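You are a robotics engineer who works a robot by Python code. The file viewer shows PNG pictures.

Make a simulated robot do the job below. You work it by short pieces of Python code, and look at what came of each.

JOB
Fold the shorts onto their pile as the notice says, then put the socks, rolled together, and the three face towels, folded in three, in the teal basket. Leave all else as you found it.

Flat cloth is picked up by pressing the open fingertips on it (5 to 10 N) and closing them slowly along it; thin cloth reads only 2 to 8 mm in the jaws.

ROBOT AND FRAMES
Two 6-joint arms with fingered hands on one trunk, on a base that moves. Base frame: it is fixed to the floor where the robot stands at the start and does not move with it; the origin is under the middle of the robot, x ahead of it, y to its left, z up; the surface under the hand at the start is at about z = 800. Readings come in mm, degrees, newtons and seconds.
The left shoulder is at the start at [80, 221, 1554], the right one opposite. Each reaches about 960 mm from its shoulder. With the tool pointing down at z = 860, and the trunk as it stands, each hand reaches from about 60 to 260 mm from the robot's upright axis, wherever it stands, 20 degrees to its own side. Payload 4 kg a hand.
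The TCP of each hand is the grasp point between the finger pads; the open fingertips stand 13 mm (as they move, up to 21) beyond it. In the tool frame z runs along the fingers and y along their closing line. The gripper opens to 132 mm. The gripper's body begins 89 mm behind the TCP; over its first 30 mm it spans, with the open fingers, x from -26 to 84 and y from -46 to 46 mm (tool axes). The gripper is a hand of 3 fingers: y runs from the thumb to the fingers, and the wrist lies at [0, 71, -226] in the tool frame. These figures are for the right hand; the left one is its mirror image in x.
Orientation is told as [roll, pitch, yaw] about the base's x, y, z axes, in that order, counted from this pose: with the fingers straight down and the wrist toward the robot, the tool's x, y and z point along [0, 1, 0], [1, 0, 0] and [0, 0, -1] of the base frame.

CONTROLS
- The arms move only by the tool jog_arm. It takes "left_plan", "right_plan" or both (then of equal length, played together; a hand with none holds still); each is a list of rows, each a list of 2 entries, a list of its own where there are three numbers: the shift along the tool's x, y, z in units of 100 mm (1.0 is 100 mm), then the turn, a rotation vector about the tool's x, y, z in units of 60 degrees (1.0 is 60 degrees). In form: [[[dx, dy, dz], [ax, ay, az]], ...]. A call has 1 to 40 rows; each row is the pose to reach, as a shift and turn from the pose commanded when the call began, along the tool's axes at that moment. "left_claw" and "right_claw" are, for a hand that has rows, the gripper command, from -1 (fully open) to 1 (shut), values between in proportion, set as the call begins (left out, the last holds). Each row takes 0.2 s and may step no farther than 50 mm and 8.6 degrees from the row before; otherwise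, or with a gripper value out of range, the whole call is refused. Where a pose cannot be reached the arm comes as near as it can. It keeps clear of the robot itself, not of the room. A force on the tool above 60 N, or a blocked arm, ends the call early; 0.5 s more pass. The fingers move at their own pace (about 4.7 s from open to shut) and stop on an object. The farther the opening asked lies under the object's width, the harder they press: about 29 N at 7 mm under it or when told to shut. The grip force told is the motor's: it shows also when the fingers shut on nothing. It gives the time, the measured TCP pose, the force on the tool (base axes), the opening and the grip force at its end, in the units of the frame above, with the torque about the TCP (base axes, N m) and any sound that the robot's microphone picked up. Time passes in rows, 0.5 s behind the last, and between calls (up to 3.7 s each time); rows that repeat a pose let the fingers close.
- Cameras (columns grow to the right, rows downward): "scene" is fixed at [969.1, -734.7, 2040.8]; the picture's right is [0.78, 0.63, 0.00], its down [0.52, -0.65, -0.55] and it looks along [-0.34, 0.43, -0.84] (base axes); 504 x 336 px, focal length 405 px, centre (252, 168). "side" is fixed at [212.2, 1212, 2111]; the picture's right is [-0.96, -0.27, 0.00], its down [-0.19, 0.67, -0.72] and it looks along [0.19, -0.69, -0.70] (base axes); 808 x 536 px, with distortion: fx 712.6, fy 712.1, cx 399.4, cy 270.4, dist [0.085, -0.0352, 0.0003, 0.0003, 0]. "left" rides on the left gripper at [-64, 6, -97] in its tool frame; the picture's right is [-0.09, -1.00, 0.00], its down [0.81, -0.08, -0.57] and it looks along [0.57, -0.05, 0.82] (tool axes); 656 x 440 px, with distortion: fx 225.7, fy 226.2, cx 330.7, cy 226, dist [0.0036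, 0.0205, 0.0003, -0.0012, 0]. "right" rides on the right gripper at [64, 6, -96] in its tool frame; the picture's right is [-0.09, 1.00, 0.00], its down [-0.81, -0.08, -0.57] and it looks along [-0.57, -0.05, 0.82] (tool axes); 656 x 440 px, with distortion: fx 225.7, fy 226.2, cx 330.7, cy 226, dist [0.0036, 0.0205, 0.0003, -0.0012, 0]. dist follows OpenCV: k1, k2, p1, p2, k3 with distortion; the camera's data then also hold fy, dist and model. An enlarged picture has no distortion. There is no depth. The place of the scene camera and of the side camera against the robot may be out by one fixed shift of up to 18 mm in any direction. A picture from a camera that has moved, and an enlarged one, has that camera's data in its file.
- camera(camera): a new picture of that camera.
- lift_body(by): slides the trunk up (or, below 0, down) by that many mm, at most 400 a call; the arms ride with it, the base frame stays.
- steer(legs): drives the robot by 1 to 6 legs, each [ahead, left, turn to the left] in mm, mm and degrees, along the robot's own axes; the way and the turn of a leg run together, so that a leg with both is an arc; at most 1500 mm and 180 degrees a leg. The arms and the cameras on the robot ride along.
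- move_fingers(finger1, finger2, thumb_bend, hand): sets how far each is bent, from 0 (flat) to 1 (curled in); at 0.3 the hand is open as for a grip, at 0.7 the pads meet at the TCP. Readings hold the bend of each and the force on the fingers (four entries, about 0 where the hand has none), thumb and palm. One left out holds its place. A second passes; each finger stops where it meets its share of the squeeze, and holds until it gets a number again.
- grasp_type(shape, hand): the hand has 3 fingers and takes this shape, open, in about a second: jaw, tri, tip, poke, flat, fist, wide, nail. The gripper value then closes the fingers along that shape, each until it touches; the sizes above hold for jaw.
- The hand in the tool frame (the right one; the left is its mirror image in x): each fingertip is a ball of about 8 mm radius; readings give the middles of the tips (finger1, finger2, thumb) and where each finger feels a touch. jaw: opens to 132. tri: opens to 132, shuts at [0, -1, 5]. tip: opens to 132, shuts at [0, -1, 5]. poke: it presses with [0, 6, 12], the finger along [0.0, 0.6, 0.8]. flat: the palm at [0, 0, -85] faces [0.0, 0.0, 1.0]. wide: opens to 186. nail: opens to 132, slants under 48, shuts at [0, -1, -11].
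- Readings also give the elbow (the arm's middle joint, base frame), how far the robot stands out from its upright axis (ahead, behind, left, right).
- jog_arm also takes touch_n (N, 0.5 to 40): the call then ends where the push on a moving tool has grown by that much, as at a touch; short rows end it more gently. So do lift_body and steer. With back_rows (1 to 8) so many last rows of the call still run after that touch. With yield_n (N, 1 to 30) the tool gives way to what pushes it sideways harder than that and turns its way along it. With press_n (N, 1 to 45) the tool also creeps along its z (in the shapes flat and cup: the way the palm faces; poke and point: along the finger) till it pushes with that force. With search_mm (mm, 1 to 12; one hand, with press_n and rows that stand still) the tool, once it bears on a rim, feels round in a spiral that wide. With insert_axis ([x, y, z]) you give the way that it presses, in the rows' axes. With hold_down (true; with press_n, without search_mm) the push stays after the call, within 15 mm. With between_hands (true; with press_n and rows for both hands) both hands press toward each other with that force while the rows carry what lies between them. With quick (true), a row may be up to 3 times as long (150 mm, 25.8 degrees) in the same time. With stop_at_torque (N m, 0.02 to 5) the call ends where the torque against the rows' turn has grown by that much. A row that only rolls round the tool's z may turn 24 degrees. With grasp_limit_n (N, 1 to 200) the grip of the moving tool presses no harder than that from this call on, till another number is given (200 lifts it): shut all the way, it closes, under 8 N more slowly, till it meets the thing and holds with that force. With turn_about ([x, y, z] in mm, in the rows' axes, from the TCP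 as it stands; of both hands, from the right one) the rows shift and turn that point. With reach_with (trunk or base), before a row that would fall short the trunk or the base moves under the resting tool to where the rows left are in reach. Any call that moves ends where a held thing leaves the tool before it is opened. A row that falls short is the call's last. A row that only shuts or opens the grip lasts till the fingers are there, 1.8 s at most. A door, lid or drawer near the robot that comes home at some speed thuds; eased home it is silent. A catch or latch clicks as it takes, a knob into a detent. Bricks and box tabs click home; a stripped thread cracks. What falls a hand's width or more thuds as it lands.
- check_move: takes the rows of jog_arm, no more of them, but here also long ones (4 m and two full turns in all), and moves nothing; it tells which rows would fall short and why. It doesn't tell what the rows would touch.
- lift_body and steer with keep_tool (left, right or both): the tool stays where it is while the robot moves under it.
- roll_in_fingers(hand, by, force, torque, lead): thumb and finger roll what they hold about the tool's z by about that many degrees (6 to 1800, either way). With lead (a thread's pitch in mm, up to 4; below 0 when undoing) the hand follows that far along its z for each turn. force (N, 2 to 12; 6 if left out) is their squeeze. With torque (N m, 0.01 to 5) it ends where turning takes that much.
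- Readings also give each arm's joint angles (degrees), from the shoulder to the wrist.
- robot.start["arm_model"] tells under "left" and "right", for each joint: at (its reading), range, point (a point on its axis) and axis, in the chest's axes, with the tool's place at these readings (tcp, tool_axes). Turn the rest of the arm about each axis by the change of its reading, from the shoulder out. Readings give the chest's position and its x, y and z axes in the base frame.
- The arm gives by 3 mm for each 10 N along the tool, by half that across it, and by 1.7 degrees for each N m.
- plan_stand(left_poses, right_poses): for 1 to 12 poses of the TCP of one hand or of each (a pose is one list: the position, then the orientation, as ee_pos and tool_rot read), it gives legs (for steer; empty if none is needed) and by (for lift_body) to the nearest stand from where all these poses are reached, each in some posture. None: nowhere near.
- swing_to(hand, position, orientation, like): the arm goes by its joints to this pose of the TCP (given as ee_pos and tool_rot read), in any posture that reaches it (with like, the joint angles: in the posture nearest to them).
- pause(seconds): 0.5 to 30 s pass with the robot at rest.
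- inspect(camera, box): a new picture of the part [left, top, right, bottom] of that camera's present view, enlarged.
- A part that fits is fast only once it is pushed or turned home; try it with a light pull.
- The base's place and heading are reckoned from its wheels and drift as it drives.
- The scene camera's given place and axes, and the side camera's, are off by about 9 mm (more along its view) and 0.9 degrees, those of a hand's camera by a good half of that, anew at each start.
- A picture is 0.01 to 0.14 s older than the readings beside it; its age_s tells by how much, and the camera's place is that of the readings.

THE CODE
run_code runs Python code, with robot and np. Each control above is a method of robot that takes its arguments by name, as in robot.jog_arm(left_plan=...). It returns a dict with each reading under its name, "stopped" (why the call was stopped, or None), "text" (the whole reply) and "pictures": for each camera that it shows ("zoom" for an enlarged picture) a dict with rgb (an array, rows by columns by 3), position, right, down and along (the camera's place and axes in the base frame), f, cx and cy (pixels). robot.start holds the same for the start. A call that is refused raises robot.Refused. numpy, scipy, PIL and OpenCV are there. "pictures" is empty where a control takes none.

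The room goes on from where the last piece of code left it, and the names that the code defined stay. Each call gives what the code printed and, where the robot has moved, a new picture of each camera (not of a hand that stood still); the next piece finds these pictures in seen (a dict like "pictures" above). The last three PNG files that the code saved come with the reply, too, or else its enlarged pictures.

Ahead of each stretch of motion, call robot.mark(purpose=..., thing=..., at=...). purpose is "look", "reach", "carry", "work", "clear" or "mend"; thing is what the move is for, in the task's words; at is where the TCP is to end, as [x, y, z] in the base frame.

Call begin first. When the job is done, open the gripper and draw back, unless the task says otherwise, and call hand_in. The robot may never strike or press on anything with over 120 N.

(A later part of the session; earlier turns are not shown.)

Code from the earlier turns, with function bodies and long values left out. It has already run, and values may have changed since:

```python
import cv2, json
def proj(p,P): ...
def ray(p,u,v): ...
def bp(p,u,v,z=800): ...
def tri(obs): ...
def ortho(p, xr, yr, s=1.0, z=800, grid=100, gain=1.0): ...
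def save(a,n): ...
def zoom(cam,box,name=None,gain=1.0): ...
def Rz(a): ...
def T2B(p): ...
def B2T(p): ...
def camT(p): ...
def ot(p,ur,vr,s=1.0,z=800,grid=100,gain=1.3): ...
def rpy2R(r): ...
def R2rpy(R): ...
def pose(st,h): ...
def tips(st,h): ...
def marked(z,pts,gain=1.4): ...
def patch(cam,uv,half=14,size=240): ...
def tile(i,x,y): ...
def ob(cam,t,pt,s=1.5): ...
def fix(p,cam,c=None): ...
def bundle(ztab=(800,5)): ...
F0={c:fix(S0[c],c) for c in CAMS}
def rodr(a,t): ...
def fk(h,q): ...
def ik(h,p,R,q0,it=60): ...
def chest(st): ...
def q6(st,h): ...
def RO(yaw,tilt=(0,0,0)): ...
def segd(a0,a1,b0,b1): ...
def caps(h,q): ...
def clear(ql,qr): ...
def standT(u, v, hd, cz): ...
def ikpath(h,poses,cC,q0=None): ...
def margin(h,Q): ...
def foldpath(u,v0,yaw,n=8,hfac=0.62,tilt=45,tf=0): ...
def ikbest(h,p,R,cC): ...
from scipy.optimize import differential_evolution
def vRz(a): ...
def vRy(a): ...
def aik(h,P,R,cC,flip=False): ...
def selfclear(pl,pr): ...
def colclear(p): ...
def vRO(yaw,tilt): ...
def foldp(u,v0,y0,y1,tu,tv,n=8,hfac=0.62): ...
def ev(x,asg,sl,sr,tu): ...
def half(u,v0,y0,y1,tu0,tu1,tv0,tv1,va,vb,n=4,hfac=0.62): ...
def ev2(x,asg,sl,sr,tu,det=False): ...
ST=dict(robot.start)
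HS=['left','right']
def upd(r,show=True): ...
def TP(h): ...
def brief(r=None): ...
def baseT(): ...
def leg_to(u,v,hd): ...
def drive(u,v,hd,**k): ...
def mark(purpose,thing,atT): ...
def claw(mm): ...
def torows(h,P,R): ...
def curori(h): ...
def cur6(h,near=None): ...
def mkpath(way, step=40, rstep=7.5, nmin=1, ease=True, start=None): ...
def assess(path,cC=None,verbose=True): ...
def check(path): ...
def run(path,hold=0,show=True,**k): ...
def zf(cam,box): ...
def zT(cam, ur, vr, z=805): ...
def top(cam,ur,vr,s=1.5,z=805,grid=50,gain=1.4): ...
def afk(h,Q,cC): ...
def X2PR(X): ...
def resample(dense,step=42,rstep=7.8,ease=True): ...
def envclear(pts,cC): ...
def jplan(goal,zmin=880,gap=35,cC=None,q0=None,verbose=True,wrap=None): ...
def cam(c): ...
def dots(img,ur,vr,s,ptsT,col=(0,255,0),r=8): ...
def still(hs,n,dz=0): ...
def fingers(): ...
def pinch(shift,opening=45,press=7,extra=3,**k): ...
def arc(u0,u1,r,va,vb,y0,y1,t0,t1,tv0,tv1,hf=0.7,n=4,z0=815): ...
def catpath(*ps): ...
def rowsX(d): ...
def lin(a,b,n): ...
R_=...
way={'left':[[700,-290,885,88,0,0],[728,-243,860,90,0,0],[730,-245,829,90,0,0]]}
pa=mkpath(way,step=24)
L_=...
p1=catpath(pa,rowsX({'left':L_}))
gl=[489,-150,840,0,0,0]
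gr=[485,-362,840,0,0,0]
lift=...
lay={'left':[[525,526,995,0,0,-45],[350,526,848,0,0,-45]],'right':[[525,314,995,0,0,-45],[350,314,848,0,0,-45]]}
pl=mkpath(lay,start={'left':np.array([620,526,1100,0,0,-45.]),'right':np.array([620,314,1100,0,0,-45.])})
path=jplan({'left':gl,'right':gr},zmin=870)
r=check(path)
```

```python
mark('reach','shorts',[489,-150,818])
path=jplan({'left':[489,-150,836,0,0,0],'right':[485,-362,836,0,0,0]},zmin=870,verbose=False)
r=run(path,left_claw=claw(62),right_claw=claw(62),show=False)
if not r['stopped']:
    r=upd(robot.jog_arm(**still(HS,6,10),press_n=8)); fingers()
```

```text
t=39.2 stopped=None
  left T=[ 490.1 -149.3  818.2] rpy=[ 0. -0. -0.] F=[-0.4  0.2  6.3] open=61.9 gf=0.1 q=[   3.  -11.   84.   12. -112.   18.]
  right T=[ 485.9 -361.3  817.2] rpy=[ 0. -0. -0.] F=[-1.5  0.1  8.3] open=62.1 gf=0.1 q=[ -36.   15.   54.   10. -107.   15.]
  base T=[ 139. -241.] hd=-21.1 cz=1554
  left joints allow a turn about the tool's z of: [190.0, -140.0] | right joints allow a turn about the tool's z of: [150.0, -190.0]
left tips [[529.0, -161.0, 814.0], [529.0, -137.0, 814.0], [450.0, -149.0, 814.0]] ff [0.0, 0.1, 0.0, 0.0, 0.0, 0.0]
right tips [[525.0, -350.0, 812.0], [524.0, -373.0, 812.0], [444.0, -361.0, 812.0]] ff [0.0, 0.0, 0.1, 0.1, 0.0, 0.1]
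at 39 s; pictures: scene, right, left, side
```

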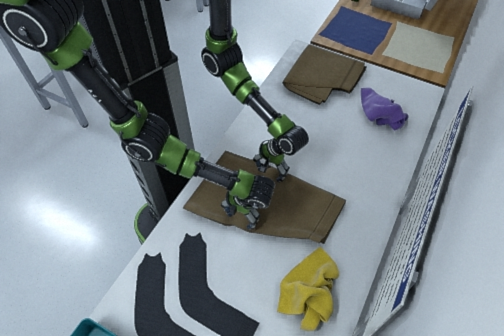

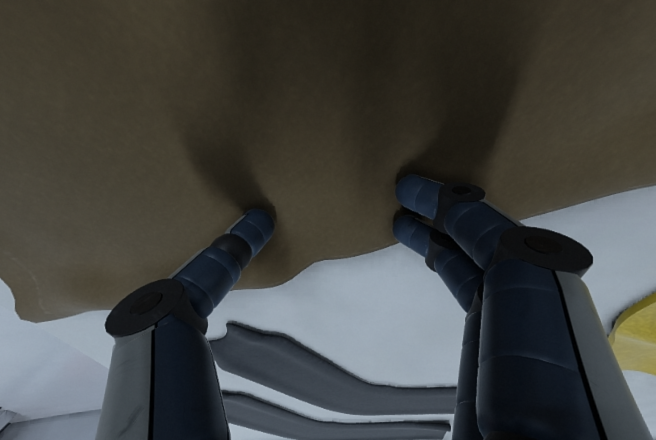

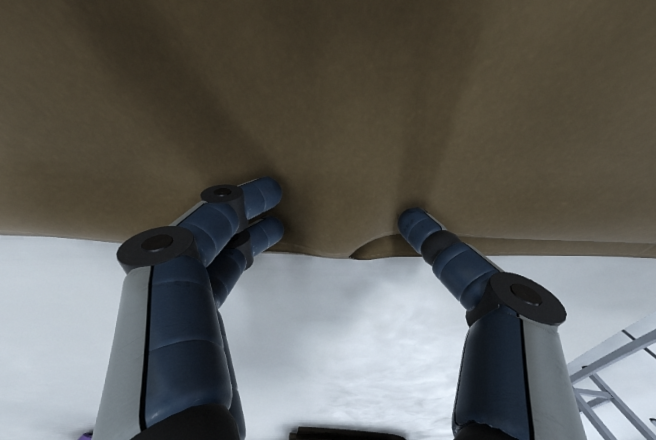

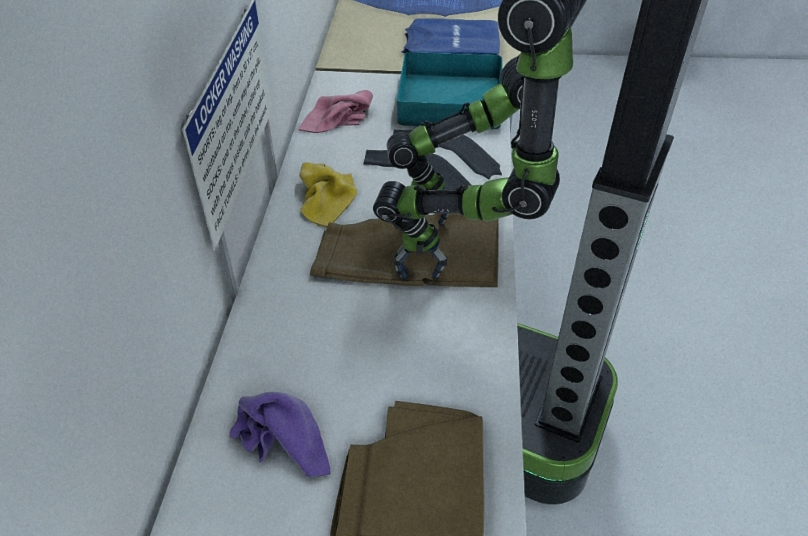

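```python
r=pinch({'left':(0,0),'right':(0,0)},opening=62,press=8,extra=2)
z1=zT('side',(400,580),(-200,-100),[800,880]); save((255*(z1['rgb']/255.)**(1/1.5)).astype(np.uint8),'z1.png')
z2=zT('scene',(400,580),(-420,-320),[800,880]); save((255*(z2['rgb']/255.)**(1/1.5)).astype(np.uint8),'z2.png')
```

```text
t=45.2 stopped=None
  left T=[ 491.  -149.5  817.9] rpy=[-0. -0. -0.] F=[ 1.3 -0.6  6.9] open=8.3 gf=29.1 q=[   3.  -11.   84.   12. -111.   18.]
  right T=[ 486.5 -360.8  817.3] rpy=[-0. -0. -0.] F=[-0.1  1.8  7.4] open=7.3 gf=29.4 q=[ -36.   15.   54.   10. -108.   15.]
  base T=[ 139. -241.] hd=-21.1 cz=1554
  left joints allow a turn about the tool's z of: [190.0, -140.0] | right joints allow a turn about the tool's z of: [150.0, -190.0]
left tips [[502.0, -161.0, 814.0], [502.0, -138.0, 814.0], [481.0, -149.0, 815.0]] ff [0.1, 0.0, 0.0, 0.0, 0.0, 0.0]
right tips [[497.0, -349.0, 812.0], [498.0, -373.0, 813.0], [476.0, -361.0, 814.0]] ff [0.1, 0.1, 0.1, 0.0, 0.0, 0.0]
at 45 s; pictures: scene, right, left, side, z1.png, z2.png
```

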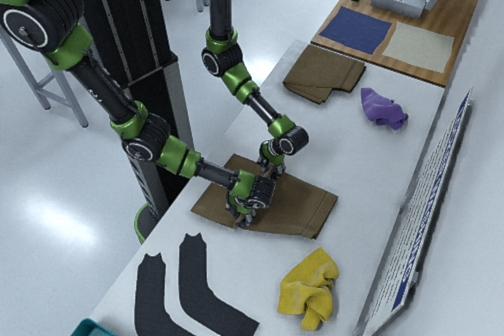

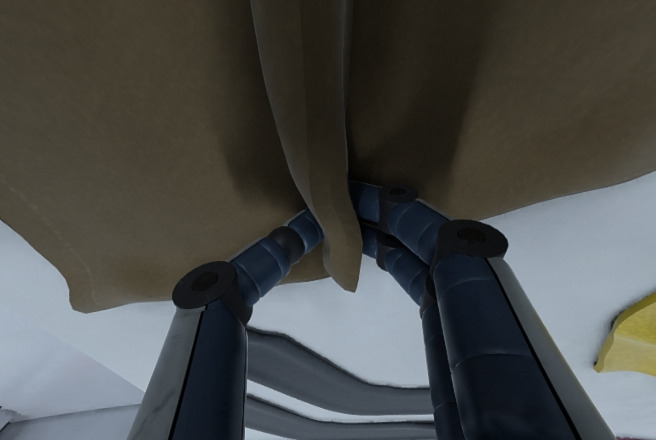

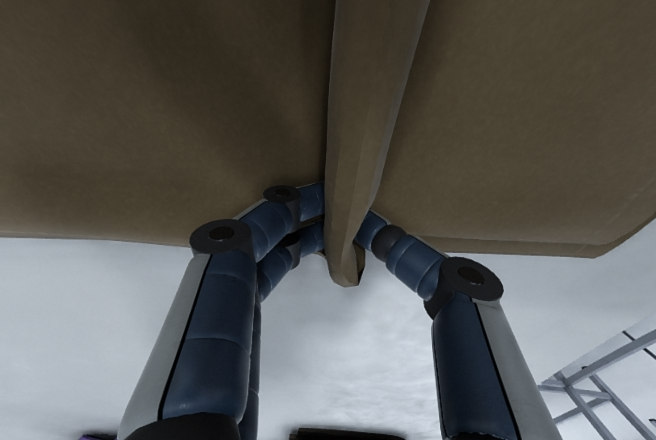

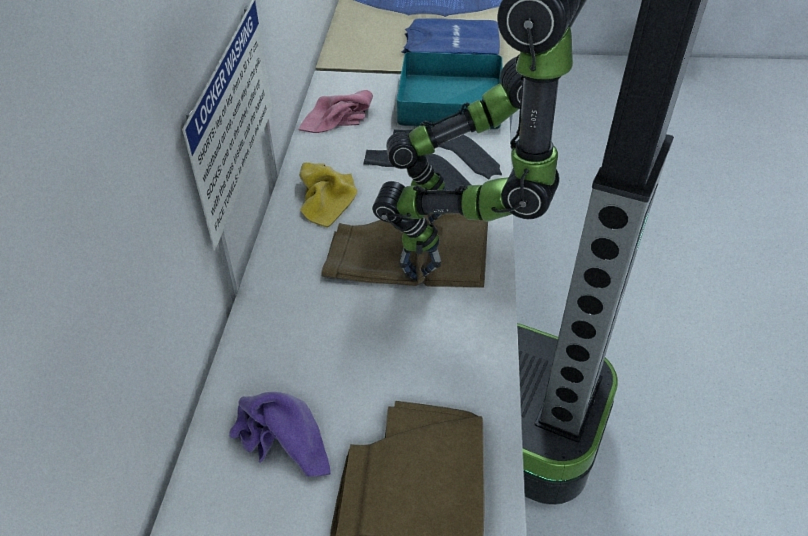

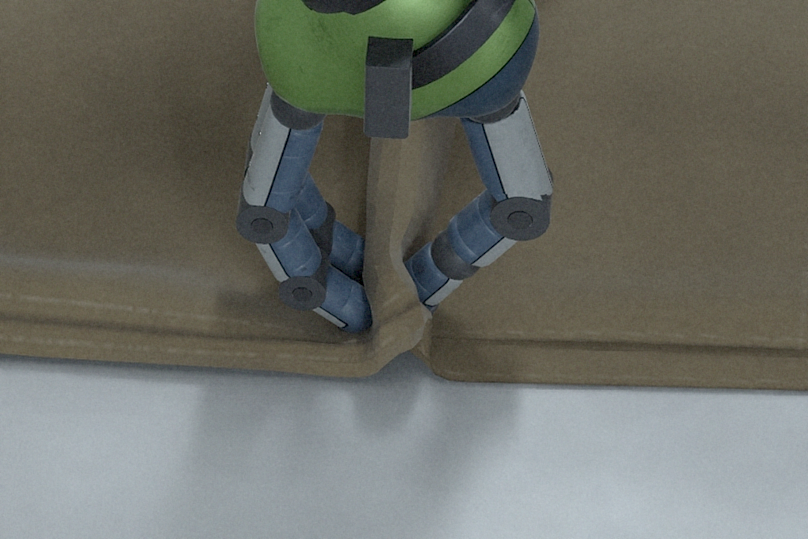

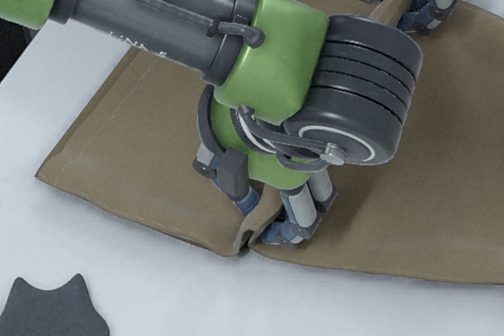

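```python
lift={'left':[[494,-149.5,870,0,0,-9],[525,-149.5,980,0,0,-30],[575,-149.5,1110,0,0,-50]],'right':[[490,-361,870,0,0,-9],[522,-361,980,0,0,-30],[575,-361,1110,0,0,-50]]}
p1=mkpath(lift,step=24); assess(p1); r=check(p1)
if 'every row' in r['text']:
    mark('carry','shorts',lift['left'][-1][:3]); r=run(p1)
    z1=zT('side',(400,720),(-380,-100),[800,1150]); save((255*(z1['rgb']/255.)**(1/1.5)).astype(np.uint8),'z1.png')
    z2=zT('scene',(400,720),(-420,-120),[800,1150]); save((255*(z2['rgb']/255.)**(1/1.5)).astype(np.uint8),'z2.png')
```

```text
rows 13 arm gap 40 at 12; left margins [100.  37.   5. 152.   3. 144.] col 35; right margins [ 67.  62.  26. 154.   2. 153.] col 98; 
every row is in reach
left fingertips at the last pose, as now bent (base frame): [[606.0, -56.0, 1111.0], [601.0, -32.0, 1112.0], [588.0, -47.0, 1097.0]]
right fingertips at the last pose, as now bent (base frame): [[638.0, -243.0, 1112.0], [642.0, -266.0, 1112.0], [625.0, -257.0, 1097.0]]
t=48.4 stopped=None
  left T=[ 576.  -149.7 1106.1] rpy=[  0. -49.  -0.] F=[-1.6 -3.  -2.2] open=8.3 gf=29.2 q=[  -7.  -29.  142.   -5. -105.   27.]
  right T=[ 575.4 -361.5 1107. ] rpy=[  0. -50.   0.] F=[-2.7  1.4 -2.9] open=7.8 gf=29.2 q=[ -41.   -3.  122.   -3. -109.   18.]
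  base T=[ 139. -241.] hd=-21.1 cz=1554
  left joints allow a turn about the tool's z of: [210.0, -130.0] | right joints allow a turn about the tool's z of: [140.0, -190.0]
at 50 s; pictures: scene, right, left, side, z1.png, z2.png
```

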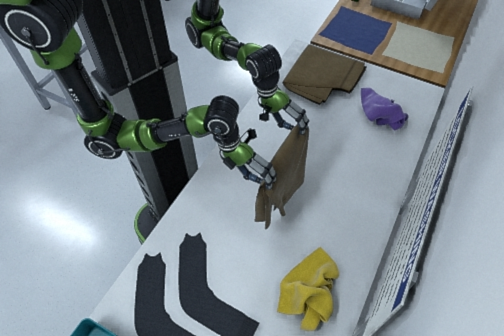

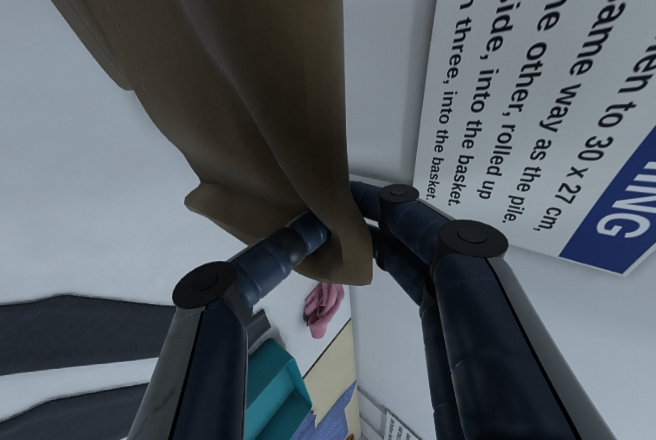

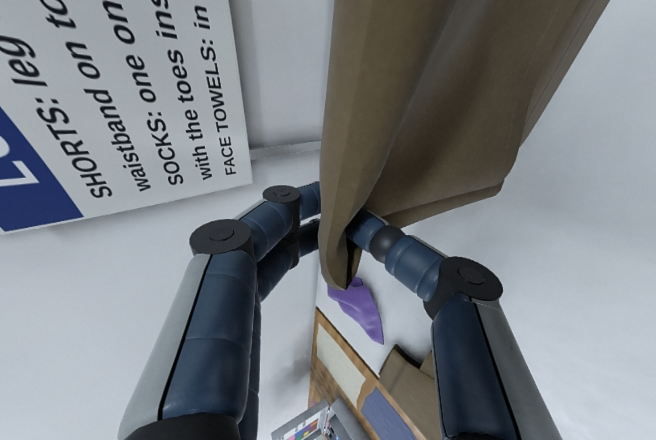

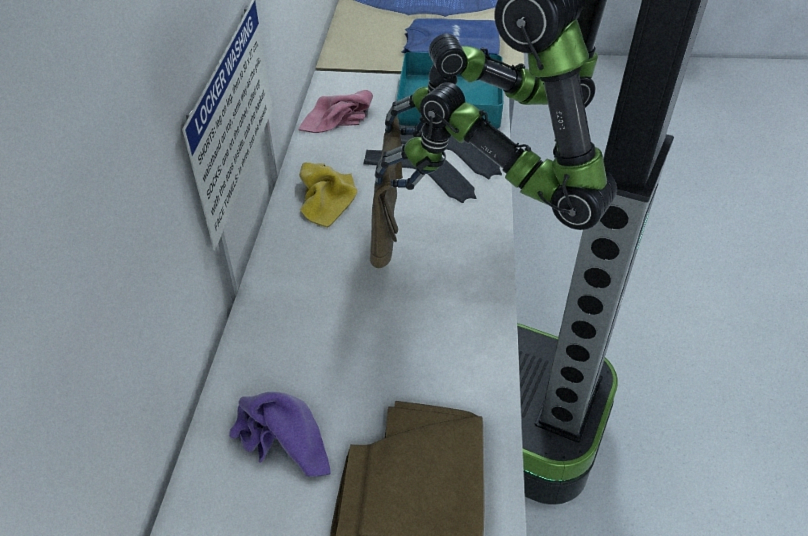

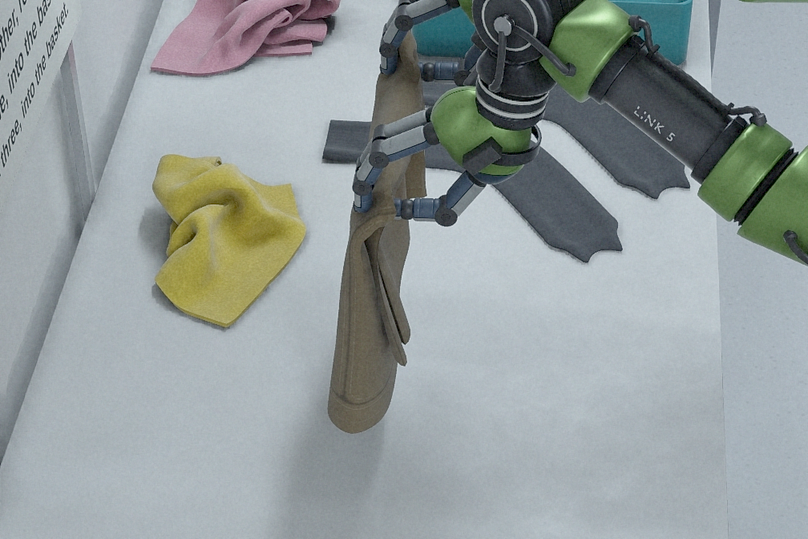

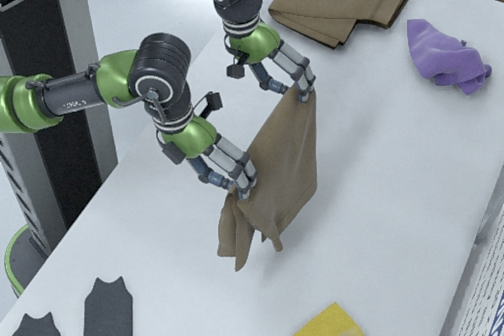

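```python
print([B2T(bp(F0['scene'],*q,0)).round(0).tolist() for q in [(85,126),(50,109),(97,47),(200,12)]])
b=baseT(); dv=520-TP('left')[1]
hd=np.radians(b[2]); legs=[]
for d in [(-115-b[0],0.6*dv),(0,0.4*dv)]:
    a=Rz(-hd)@[d[0],d[1],0]; legs.append([float(a[0]),float(a[1]),0.0])
print(legs)
mark('carry','shorts',[322,520,1106])
r=upd(robot.steer(legs=legs))
```

```text
[[-958.0, 102.0, 0.0], [-1266.0, 106.0, 0.0], [-1406.0, 748.0, 0.0], [-950.0, 1488.0, 0.0]]
[[-381.5539781227596, 283.4840016812666, 0.0], [-96.43969269030173, 249.92930538122036, 0.0]]
t=54.8 stopped=None
  left T=[ 325.2  516.9 1105.6] rpy=[ -0. -49.  -0.] F=[-1.8 -3.3 -2.1] open=8.3 gf=28.7 q=[  -7.  -29.  142.   -5. -105.   27.]
  right T=[ 323.7  304.9 1106.3] rpy=[ -0. -50.   0.] F=[-1.6  1.7 -2.3] open=7.8 gf=28.6 q=[ -41.   -3.  121.   -3. -109.   18.]
  base T=[-119.  428.] hd=-21.3 cz=1554
at 55 s; pictures: scene, right, left, side
```

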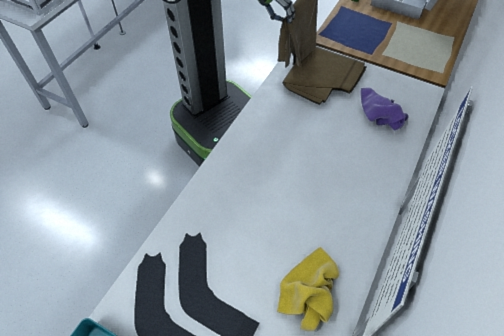

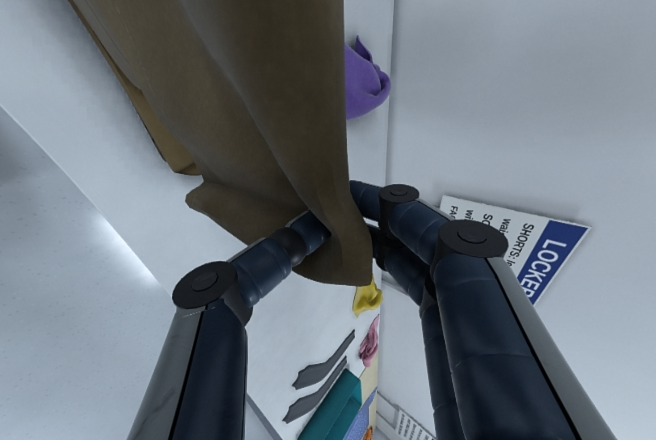

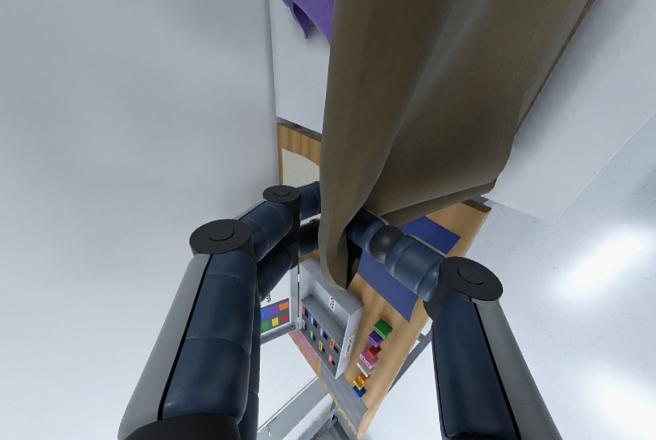

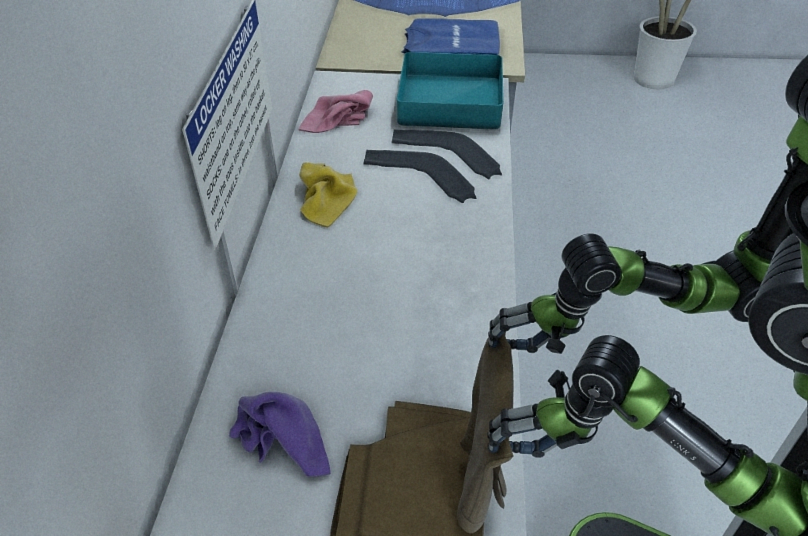

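```python
def tipview(h,cams=('side','scene'),half=70):
    p=TP(h); out=[]
    for c in cams:
        try:
            z=zT(c,(p[0]-half,p[0]+half),(p[1]-half,p[1]+half),[p[2]-30,p[2]+50]); a=marked(z,tips(ST,h))
            out.append(cv2.resize(a,(600,400),interpolation=cv2.INTER_AREA if a.shape[1]>600 else cv2.INTER_CUBIC))
        except Exception as e: print(c,e); out.append(np.zeros((400,600,3),np.uint8))
    return np.hstack(out)
save(np.vstack([tipview('left'),tipview('right')]),'z1.png')
VW={}
for n,ur,vr in [('socks',(240,740),(-880,-440)),('basket',(240,680),(-1200,-820)),('pink',(660,950),(-1120,-760)),('yellow',(660,920),(-640,-290)),('purple',(600,900),(200,480))]:
    VW[n]={'side':zT('side',ur,vr,[800,860])}
    if n in('socks','yellow','purple'): VW[n]['scene']=zT('scene',ur,vr,[800,860])
save(np.hstack([ot(VW['socks'][c],(240,740),(-880,-440),1.7,805,50) for c in ['scene','side']]),'o1.png')
save(np.hstack([VW['basket']['side']['rgb'],VW['pink']['side']['rgb']]),'z2.png')
```

```text
at 56 s; pictures: z1.png, o1.png, z2.png
```

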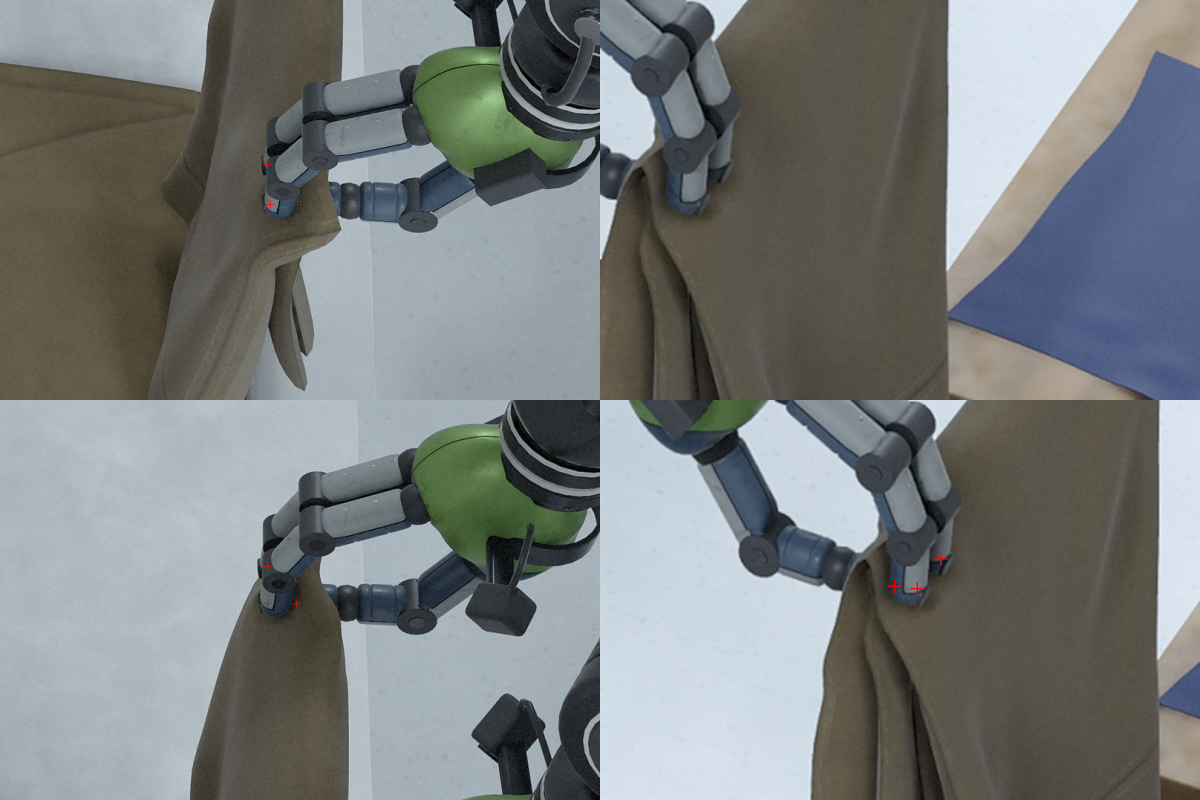

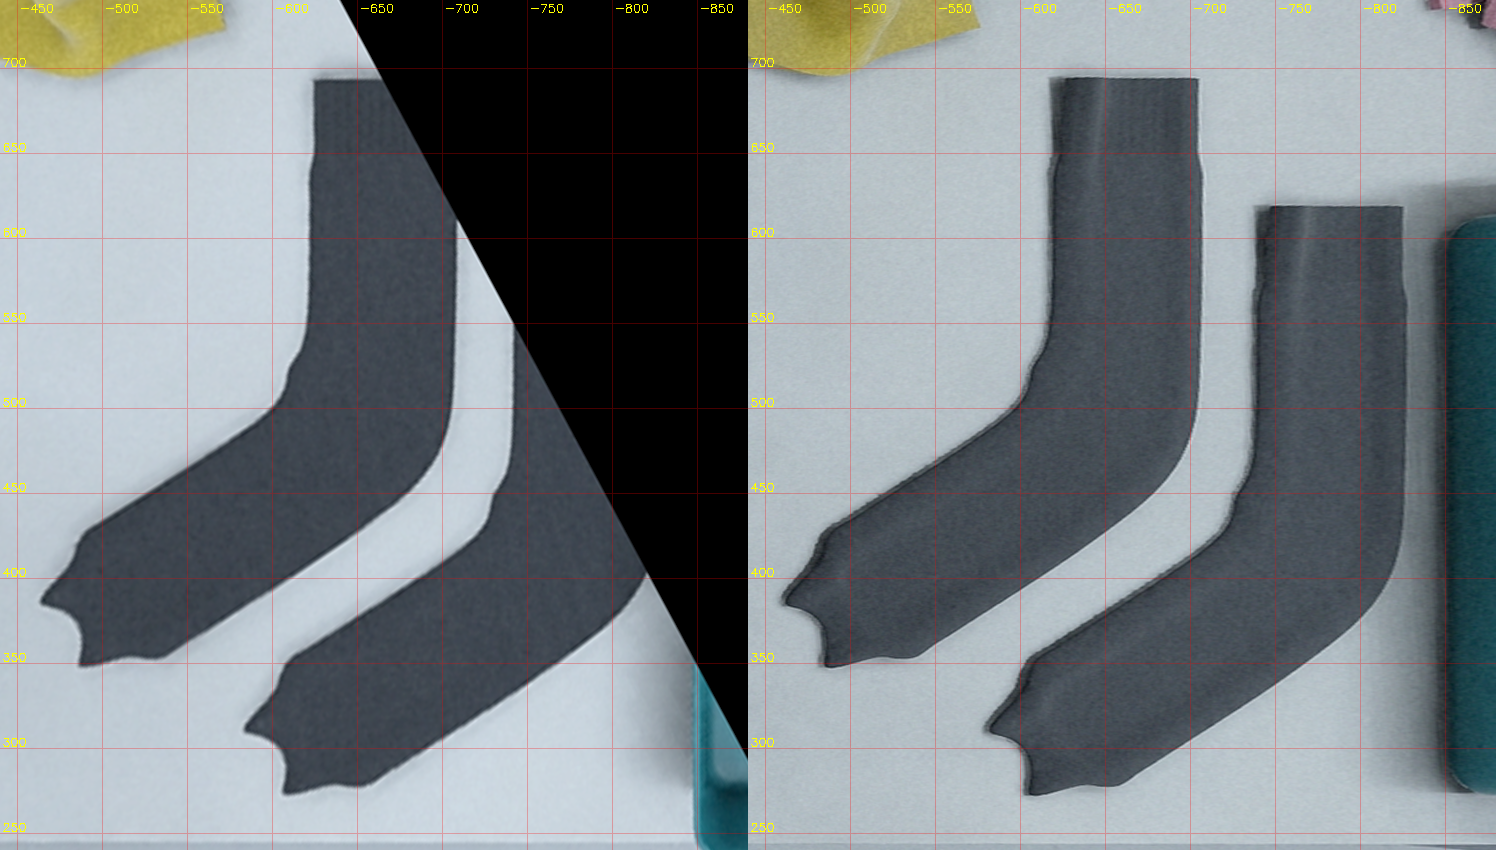

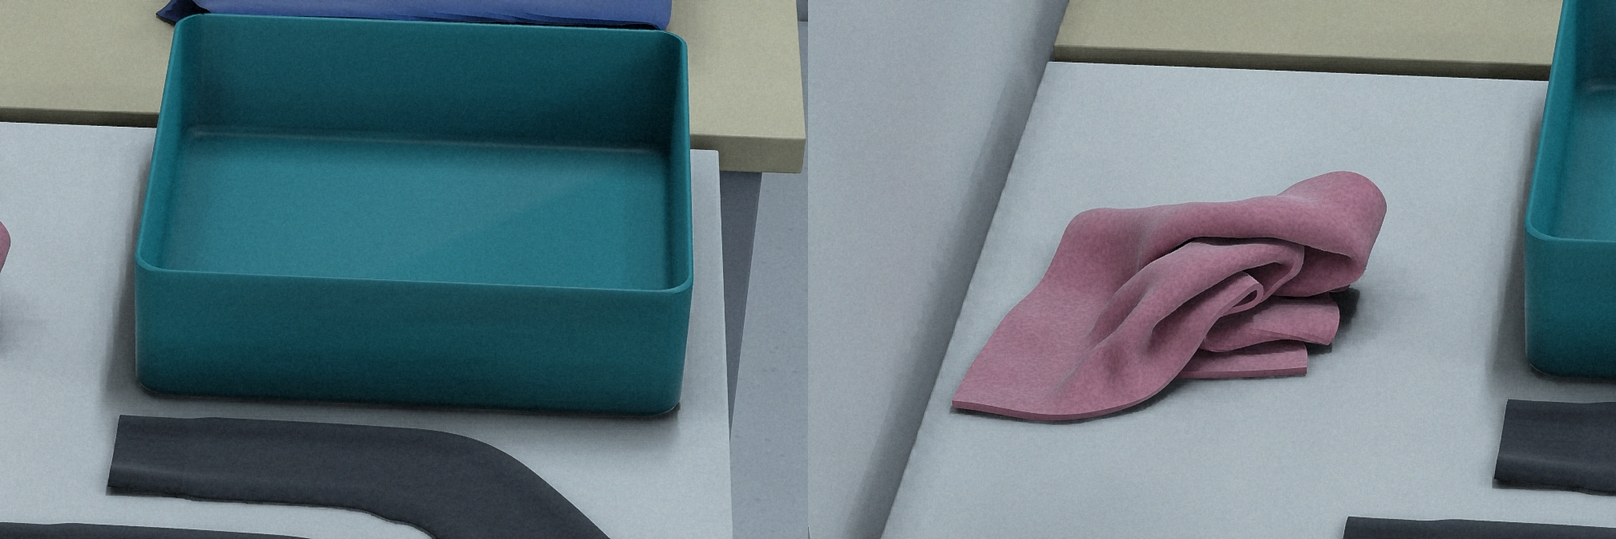

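```python
prof=[(480,1108,-50),(615,1100,-50),(625,1062,-50),(560,990,-51),(470,910,-53),(405,868,-55),(365,856,-55)]
lay={'left':[[u,520,z,0,0,t] for u,z,t in prof],'right':[[u,308,z,0,0,t] for u,z,t in prof]}
pa=mkpath({h:w[:2] for h,w in lay.items()},step=36)
pb=mkpath({h:w[2:] for h,w in lay.items()},step=22,start={h:np.array(w[1],float) for h,w in lay.items()})
p1=catpath(pa,pb); assess(p1); r=check(p1)
if 'every row' in r['text']:
    mark('carry','shorts',lay['left'][-1][:3]); r=run(p1)
    save(np.hstack([top(c,(260,720),(200,620),1.7,z=835) for c in ['scene','side']]),'o1.png')
    z2=zT('scene',(280,650),(230,580),[800,900]); save((255*(z2['rgb']/255.)**(1/1.5)).astype(np.uint8),'z2.png')
```

```text
rows 27 arm gap 40 at 15; left margins [ 96.  42.   8. 157.   6. 144.] col 39; right margins [ 67.  67.  11. 159.   6. 152.] col 105; 
every row is in reach
left fingertips at the last pose, as now bent (base frame): [[282.0, 565.0, 862.0], [277.0, 589.0, 863.0], [265.0, 575.0, 848.0]]
right fingertips at the last pose, as now bent (base frame): [[314.0, 379.0, 863.0], [318.0, 355.0, 862.0], [302.0, 365.0, 849.0]]
t=62.2 stopped=None
  left T=[365.8 518.3 856.6] rpy=[  0. -55.  -0.] F=[-0.9 -2.9 -1. ] open=8.3 gf=28.7 q=[ -4. -23.  93.  -8. -57.  29.]
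  right T=[365.3 306.9 855.9] rpy=[  0. -55.  -0.] F=[-1.1  1.5 -1.3] open=8.1 gf=29.1 q=[-40.   1.  72.  -6. -59.  21.]
  base T=[-119.  428.] hd=-21.3 cz=1554
  left joints allow a turn about the tool's z of: [200.0, -130.0] | right joints allow a turn about the tool's z of: [140.0, -190.0]
at 63 s; pictures: scene, right, left, side, o1.png, z2.png
```

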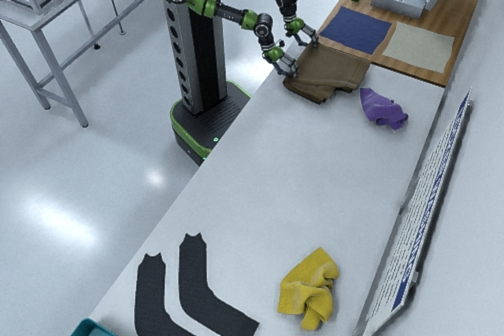

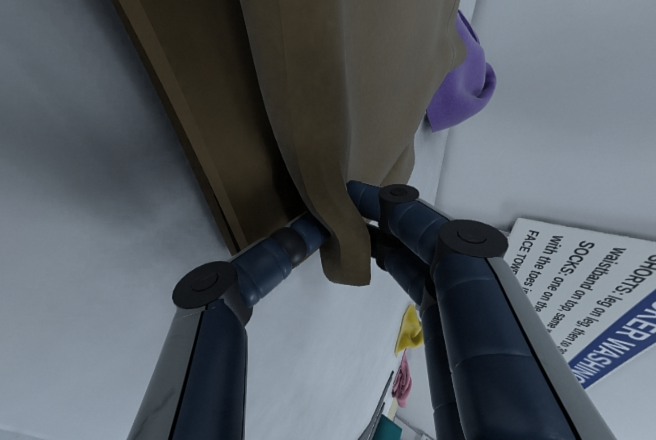

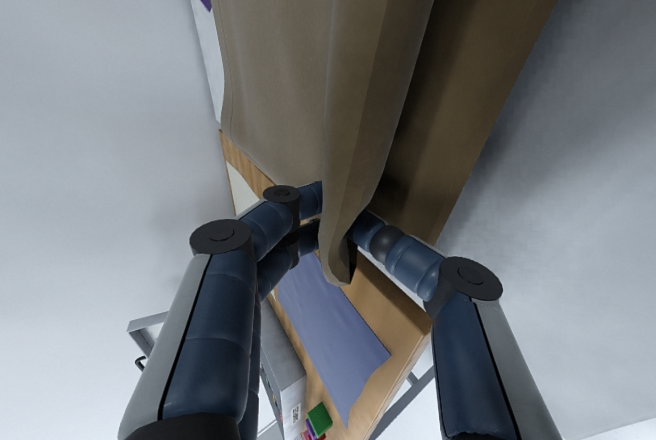

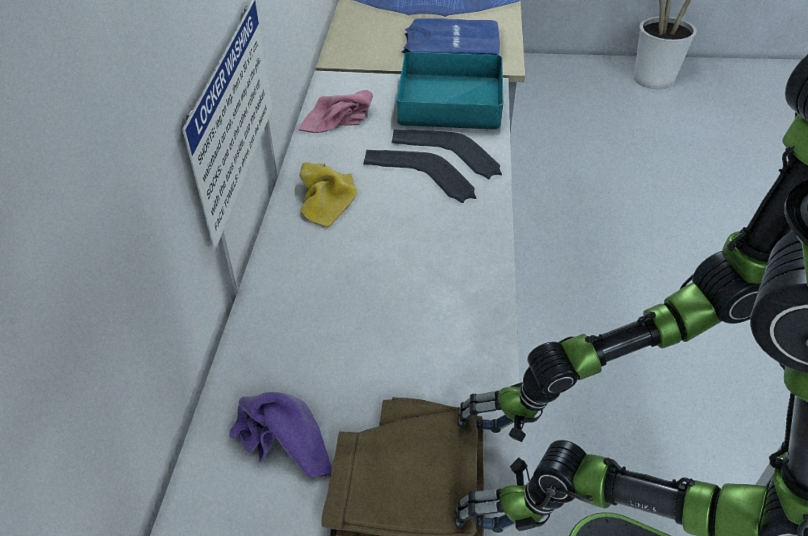

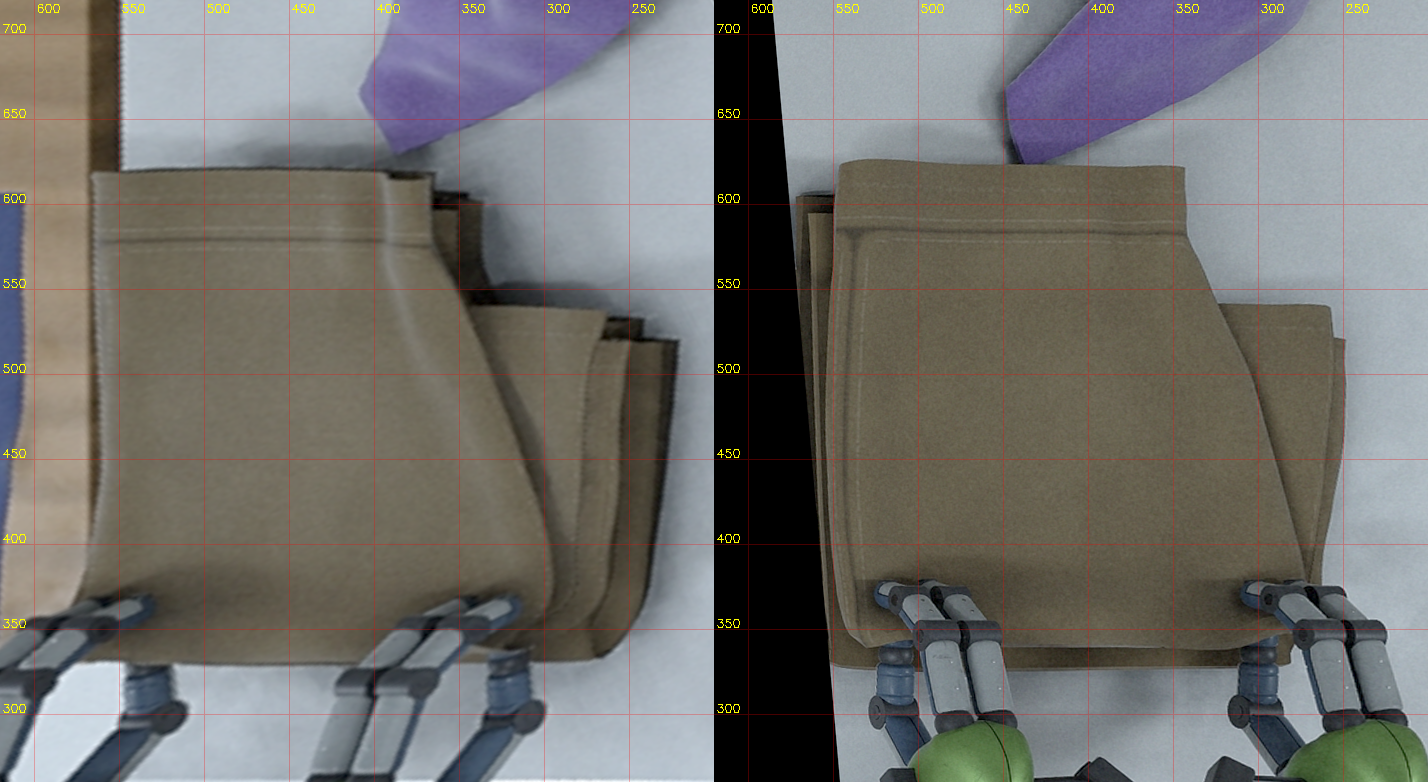

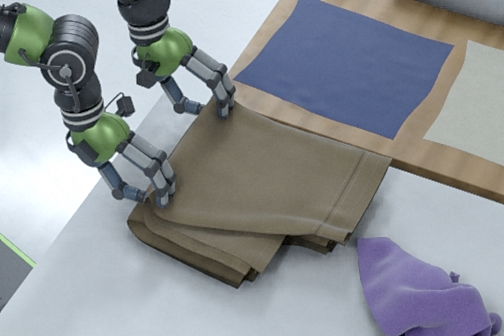

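```python
def both(prof,vl,vr): return {'left':[[u,vl,z,0,0,t] for u,z,t in prof],'right':[[u,vr,z,0,0,t] for u,z,t in prof]}
mark('carry','shorts',[350,519,855])
r=run(rowsX(both([(358,855.5,-55),(350,855,-55)],519,307)),show=False)
prof=[(351,856,-55),(352,858,-55),(353,860,-55),(354,862,-55),(355,864,-55),(355,866,-55),(348,866,-55),(332,866,-55),(312,868,-55),(292,880,-54),(280,905,-52),(280,935,-50)]
p1=rowsX(both(prof,519,307)); assess(p1)
mark('clear','shorts',[280,519,935])
r=run(p1,left_claw=claw(44),right_claw=claw(44))
save(np.hstack([top(c,(260,720),(200,620),1.7,z=842) for c in ['scene','side']]),'o1.png')
z2=zT('scene',(280,650),(230,580),[800,900]); save((255*(z2['rgb']/255.)**(1/1.5)).astype(np.uint8),'z2.png')
```

```text
rows 12 arm gap 40 at 5; left margins [ 90.  30.  31. 154.  42. 131.] col 41; right margins [ 63.  54.  46. 158.  35. 148.] col 94; 
t=67.5 stopped=None
  left T=[279.  519.3 934.5] rpy=[  0. -50.   0.] F=[-2.  -0.2 -0.8] open=44.5 gf=0.0 q=[-16. -36. 116.  -7. -72.  39.]
  right T=[279.  307.  934.8] rpy=[  0. -50.  -0.] F=[-2.4 -1.2 -1.7] open=44.2 gf=0.0 q=[-44. -12. 101.  -4. -80.  24.]
  base T=[-119.  428.] hd=-21.3 cz=1554
  left joints allow a turn about the tool's z of: [220.0, -110.0] | right joints allow a turn about the tool's z of: [120.0, -210.0]
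at 68 s; pictures: scene, right, left, side, o1.png, z2.png
```

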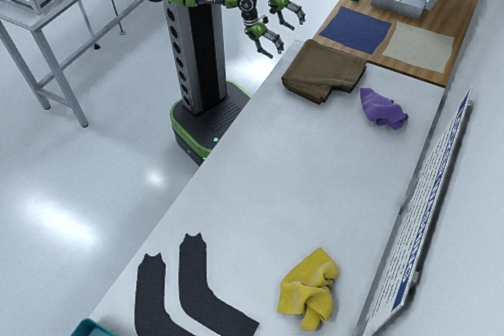

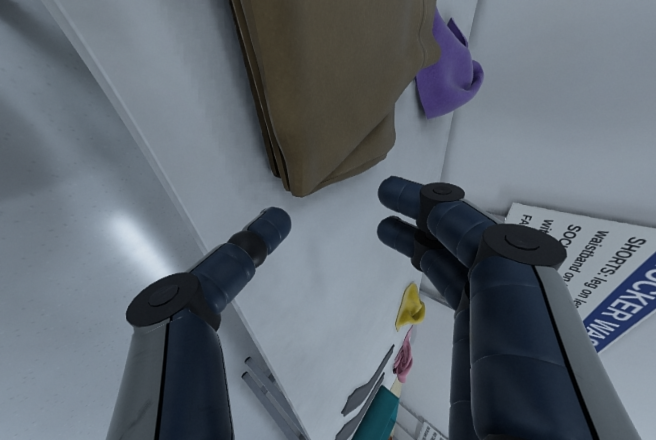

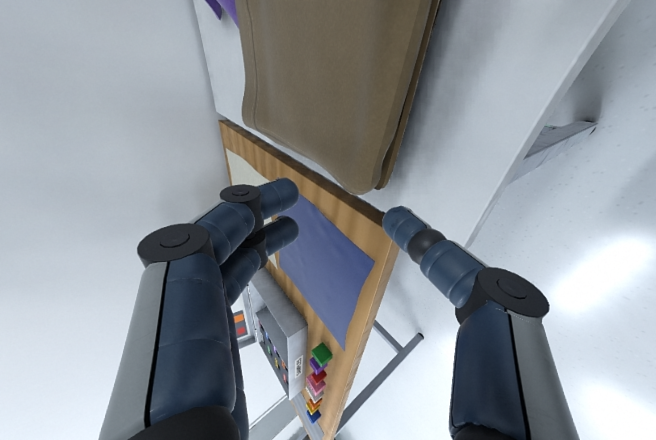

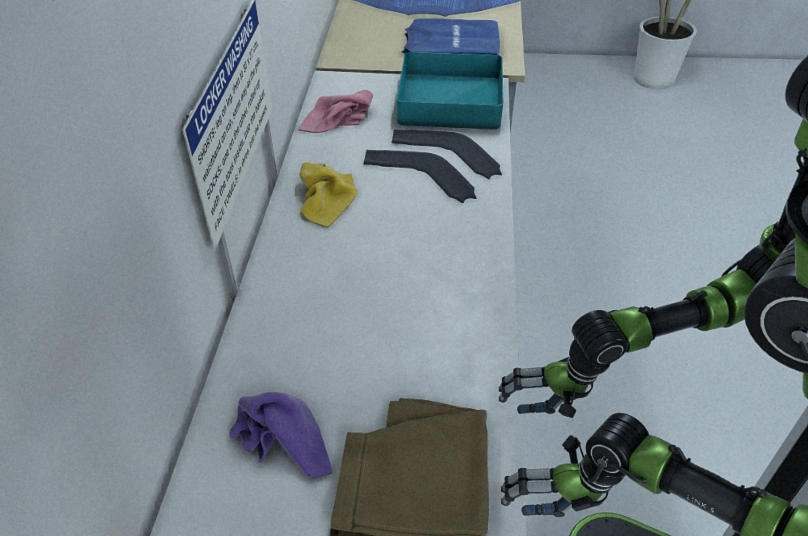

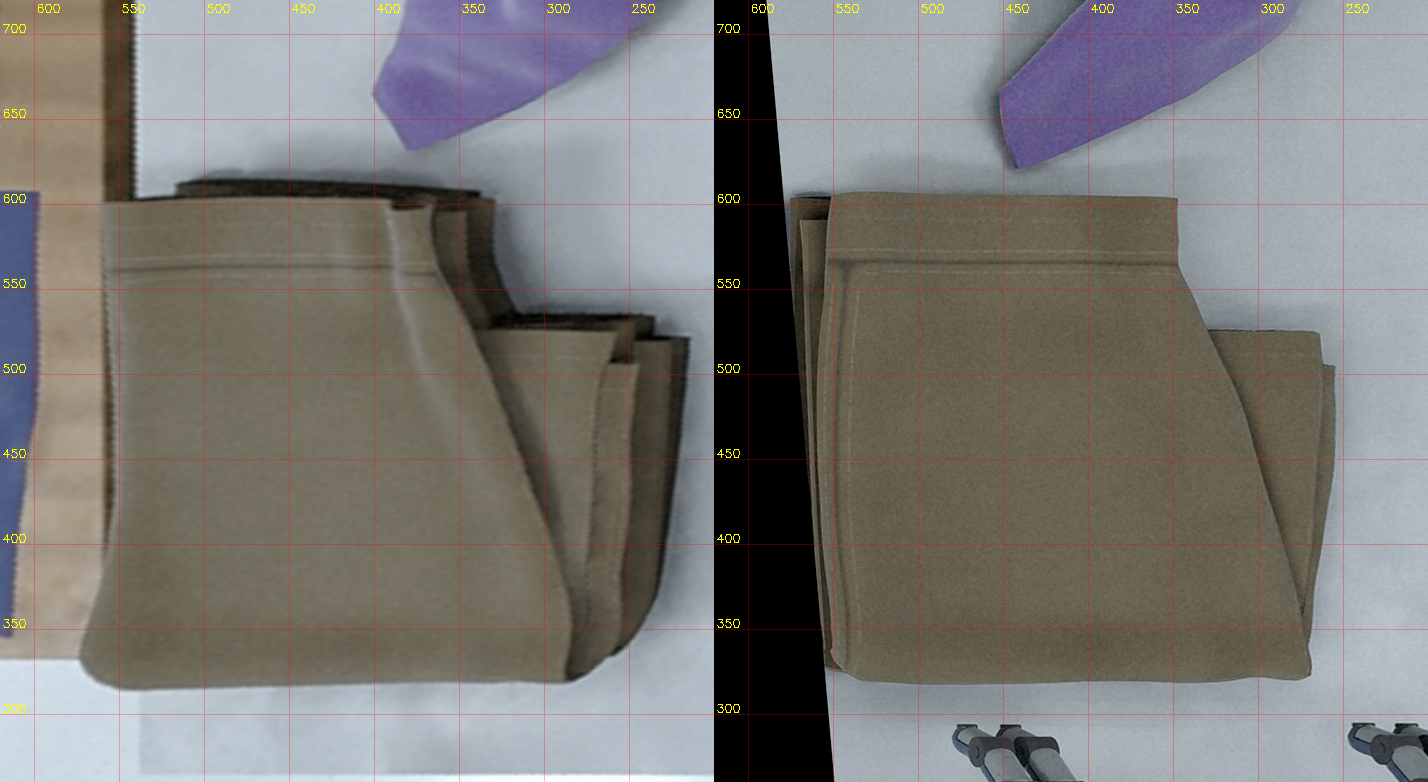

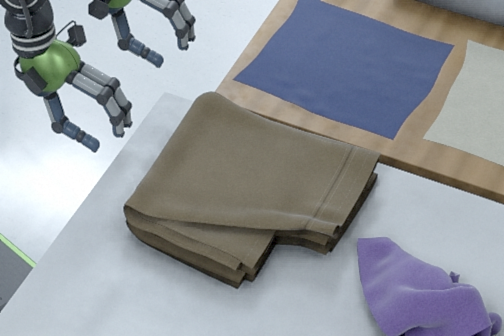

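```python
zb=VW['basket']['side']
print('bottom',[B2T(bp(zb,*q,801)).round(0).tolist() for q in [(150,392),(665,416),(135,380),(680,405)]])
for zz in [900,910,920,930]:
    print(zz,[B2T(bp(zb,*q,zz)).round(0)[:2].tolist() for q in [(136,262),(693,285),(176,18),(686,35),(400,281),(400,22)]], B2T(bp(F0['scene'],86,318,zz)).round(0))
def ori(psi,phi,rev=False):
    a=np.radians(psi); return [psi+(180 if rev else 0),phi*np.sin(a),-phi*np.cos(a)]
def sdir(psi): return np.array([np.cos(np.radians(psi)),np.sin(np.radians(psi))])
def flipX(p,psi0,psi1,rev,f0=35,f1=-55,adv=110,n=6):
    X=[]
    for t in np.linspace(0,1,n):
        ps=psi0+(psi1-psi0)*t; q=np.array(p)+adv*t*sdir((psi0+ps)/2)
        X.append([*q,820+55*np.sin(np.pi*t*0.8),*ori(ps,f0+(f1-f0)*t,rev)])
    return X
def solo(h,Xs,cC):
    m=99
    for X in Xs:
        Q,mg,pts=aik(h,*X2PR(X),cC); m=min(m,mg.min(),colclear(pts).min()/4,(envclear(pts[:,:],cC).min()+25)/2)
    return m
for h in HS:
  for rev in [False,True]:
    for nm,Xs in [('foot',[flipX((375,-485),-58,-58,rev),flipX((420,-560),-58,-30,rev)]),('leg',[flipX((460,-640),-30,0,rev),flipX((560,-665),0,0,rev)])]:
        s=differential_evolution(lambda x:-min(15,solo(h,Xs,standT(*x)))+0.03*abs(x[2]),[(-100,150),(-850,-200),(-45,45),(1250,1580)],maxiter=20,popsize=6,seed=1,polish=False)
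        print(h,rev,nm,s.x.round(0),round(solo(h,Xs,standT(*s.x)),1))
```

```text
bottom [[603.0, -858.0, 801.0], [282.0, -858.0, 801.0], [613.0, -870.0, 801.0], [272.0, -871.0, 801.0]]
900 [[610.0, -846.0], [274.0, -848.0], [611.0, -1154.0], [274.0, -1158.0], [450.0, -837.0], [463.0, -1161.0]] [ 284. -855.  900.]
910 [[608.0, -829.0], [276.0, -831.0], [610.0, -1135.0], [275.0, -1139.0], [450.0, -821.0], [462.0, -1141.0]] [ 289. -856.  910.]
920 [[607.0, -812.0], [277.0, -814.0], [608.0, -1115.0], [277.0, -1120.0], [449.0, -804.0], [462.0, -1122.0]] [ 294. -856.  920.]
930 [[605.0, -796.0], [278.0, -798.0], [607.0, -1096.0], [278.0, -1101.0], [449.0, -788.0], [462.0, -1103.0]] [ 298. -856.  930.]
left False foot [ 148. -847.  -29. 1573.] -16.7
left False leg [ 148. -391.  -44. 1328.] -25.7
left True foot [ -52. -807.   -3. 1401.] 10.3
left True leg [ 135. -617.  -22. 1437.] 13.5
right False foot [ 140. -834.   27. 1478.] 0.7
right False leg [ 146. -819.   43. 1413.] -29.3
right True foot [ -69. -385.    8. 1406.] 10.3
right True leg [  57. -690.   31. 1405.] 8.2
at 68 s; pictures: none, as the robot has not moved
```

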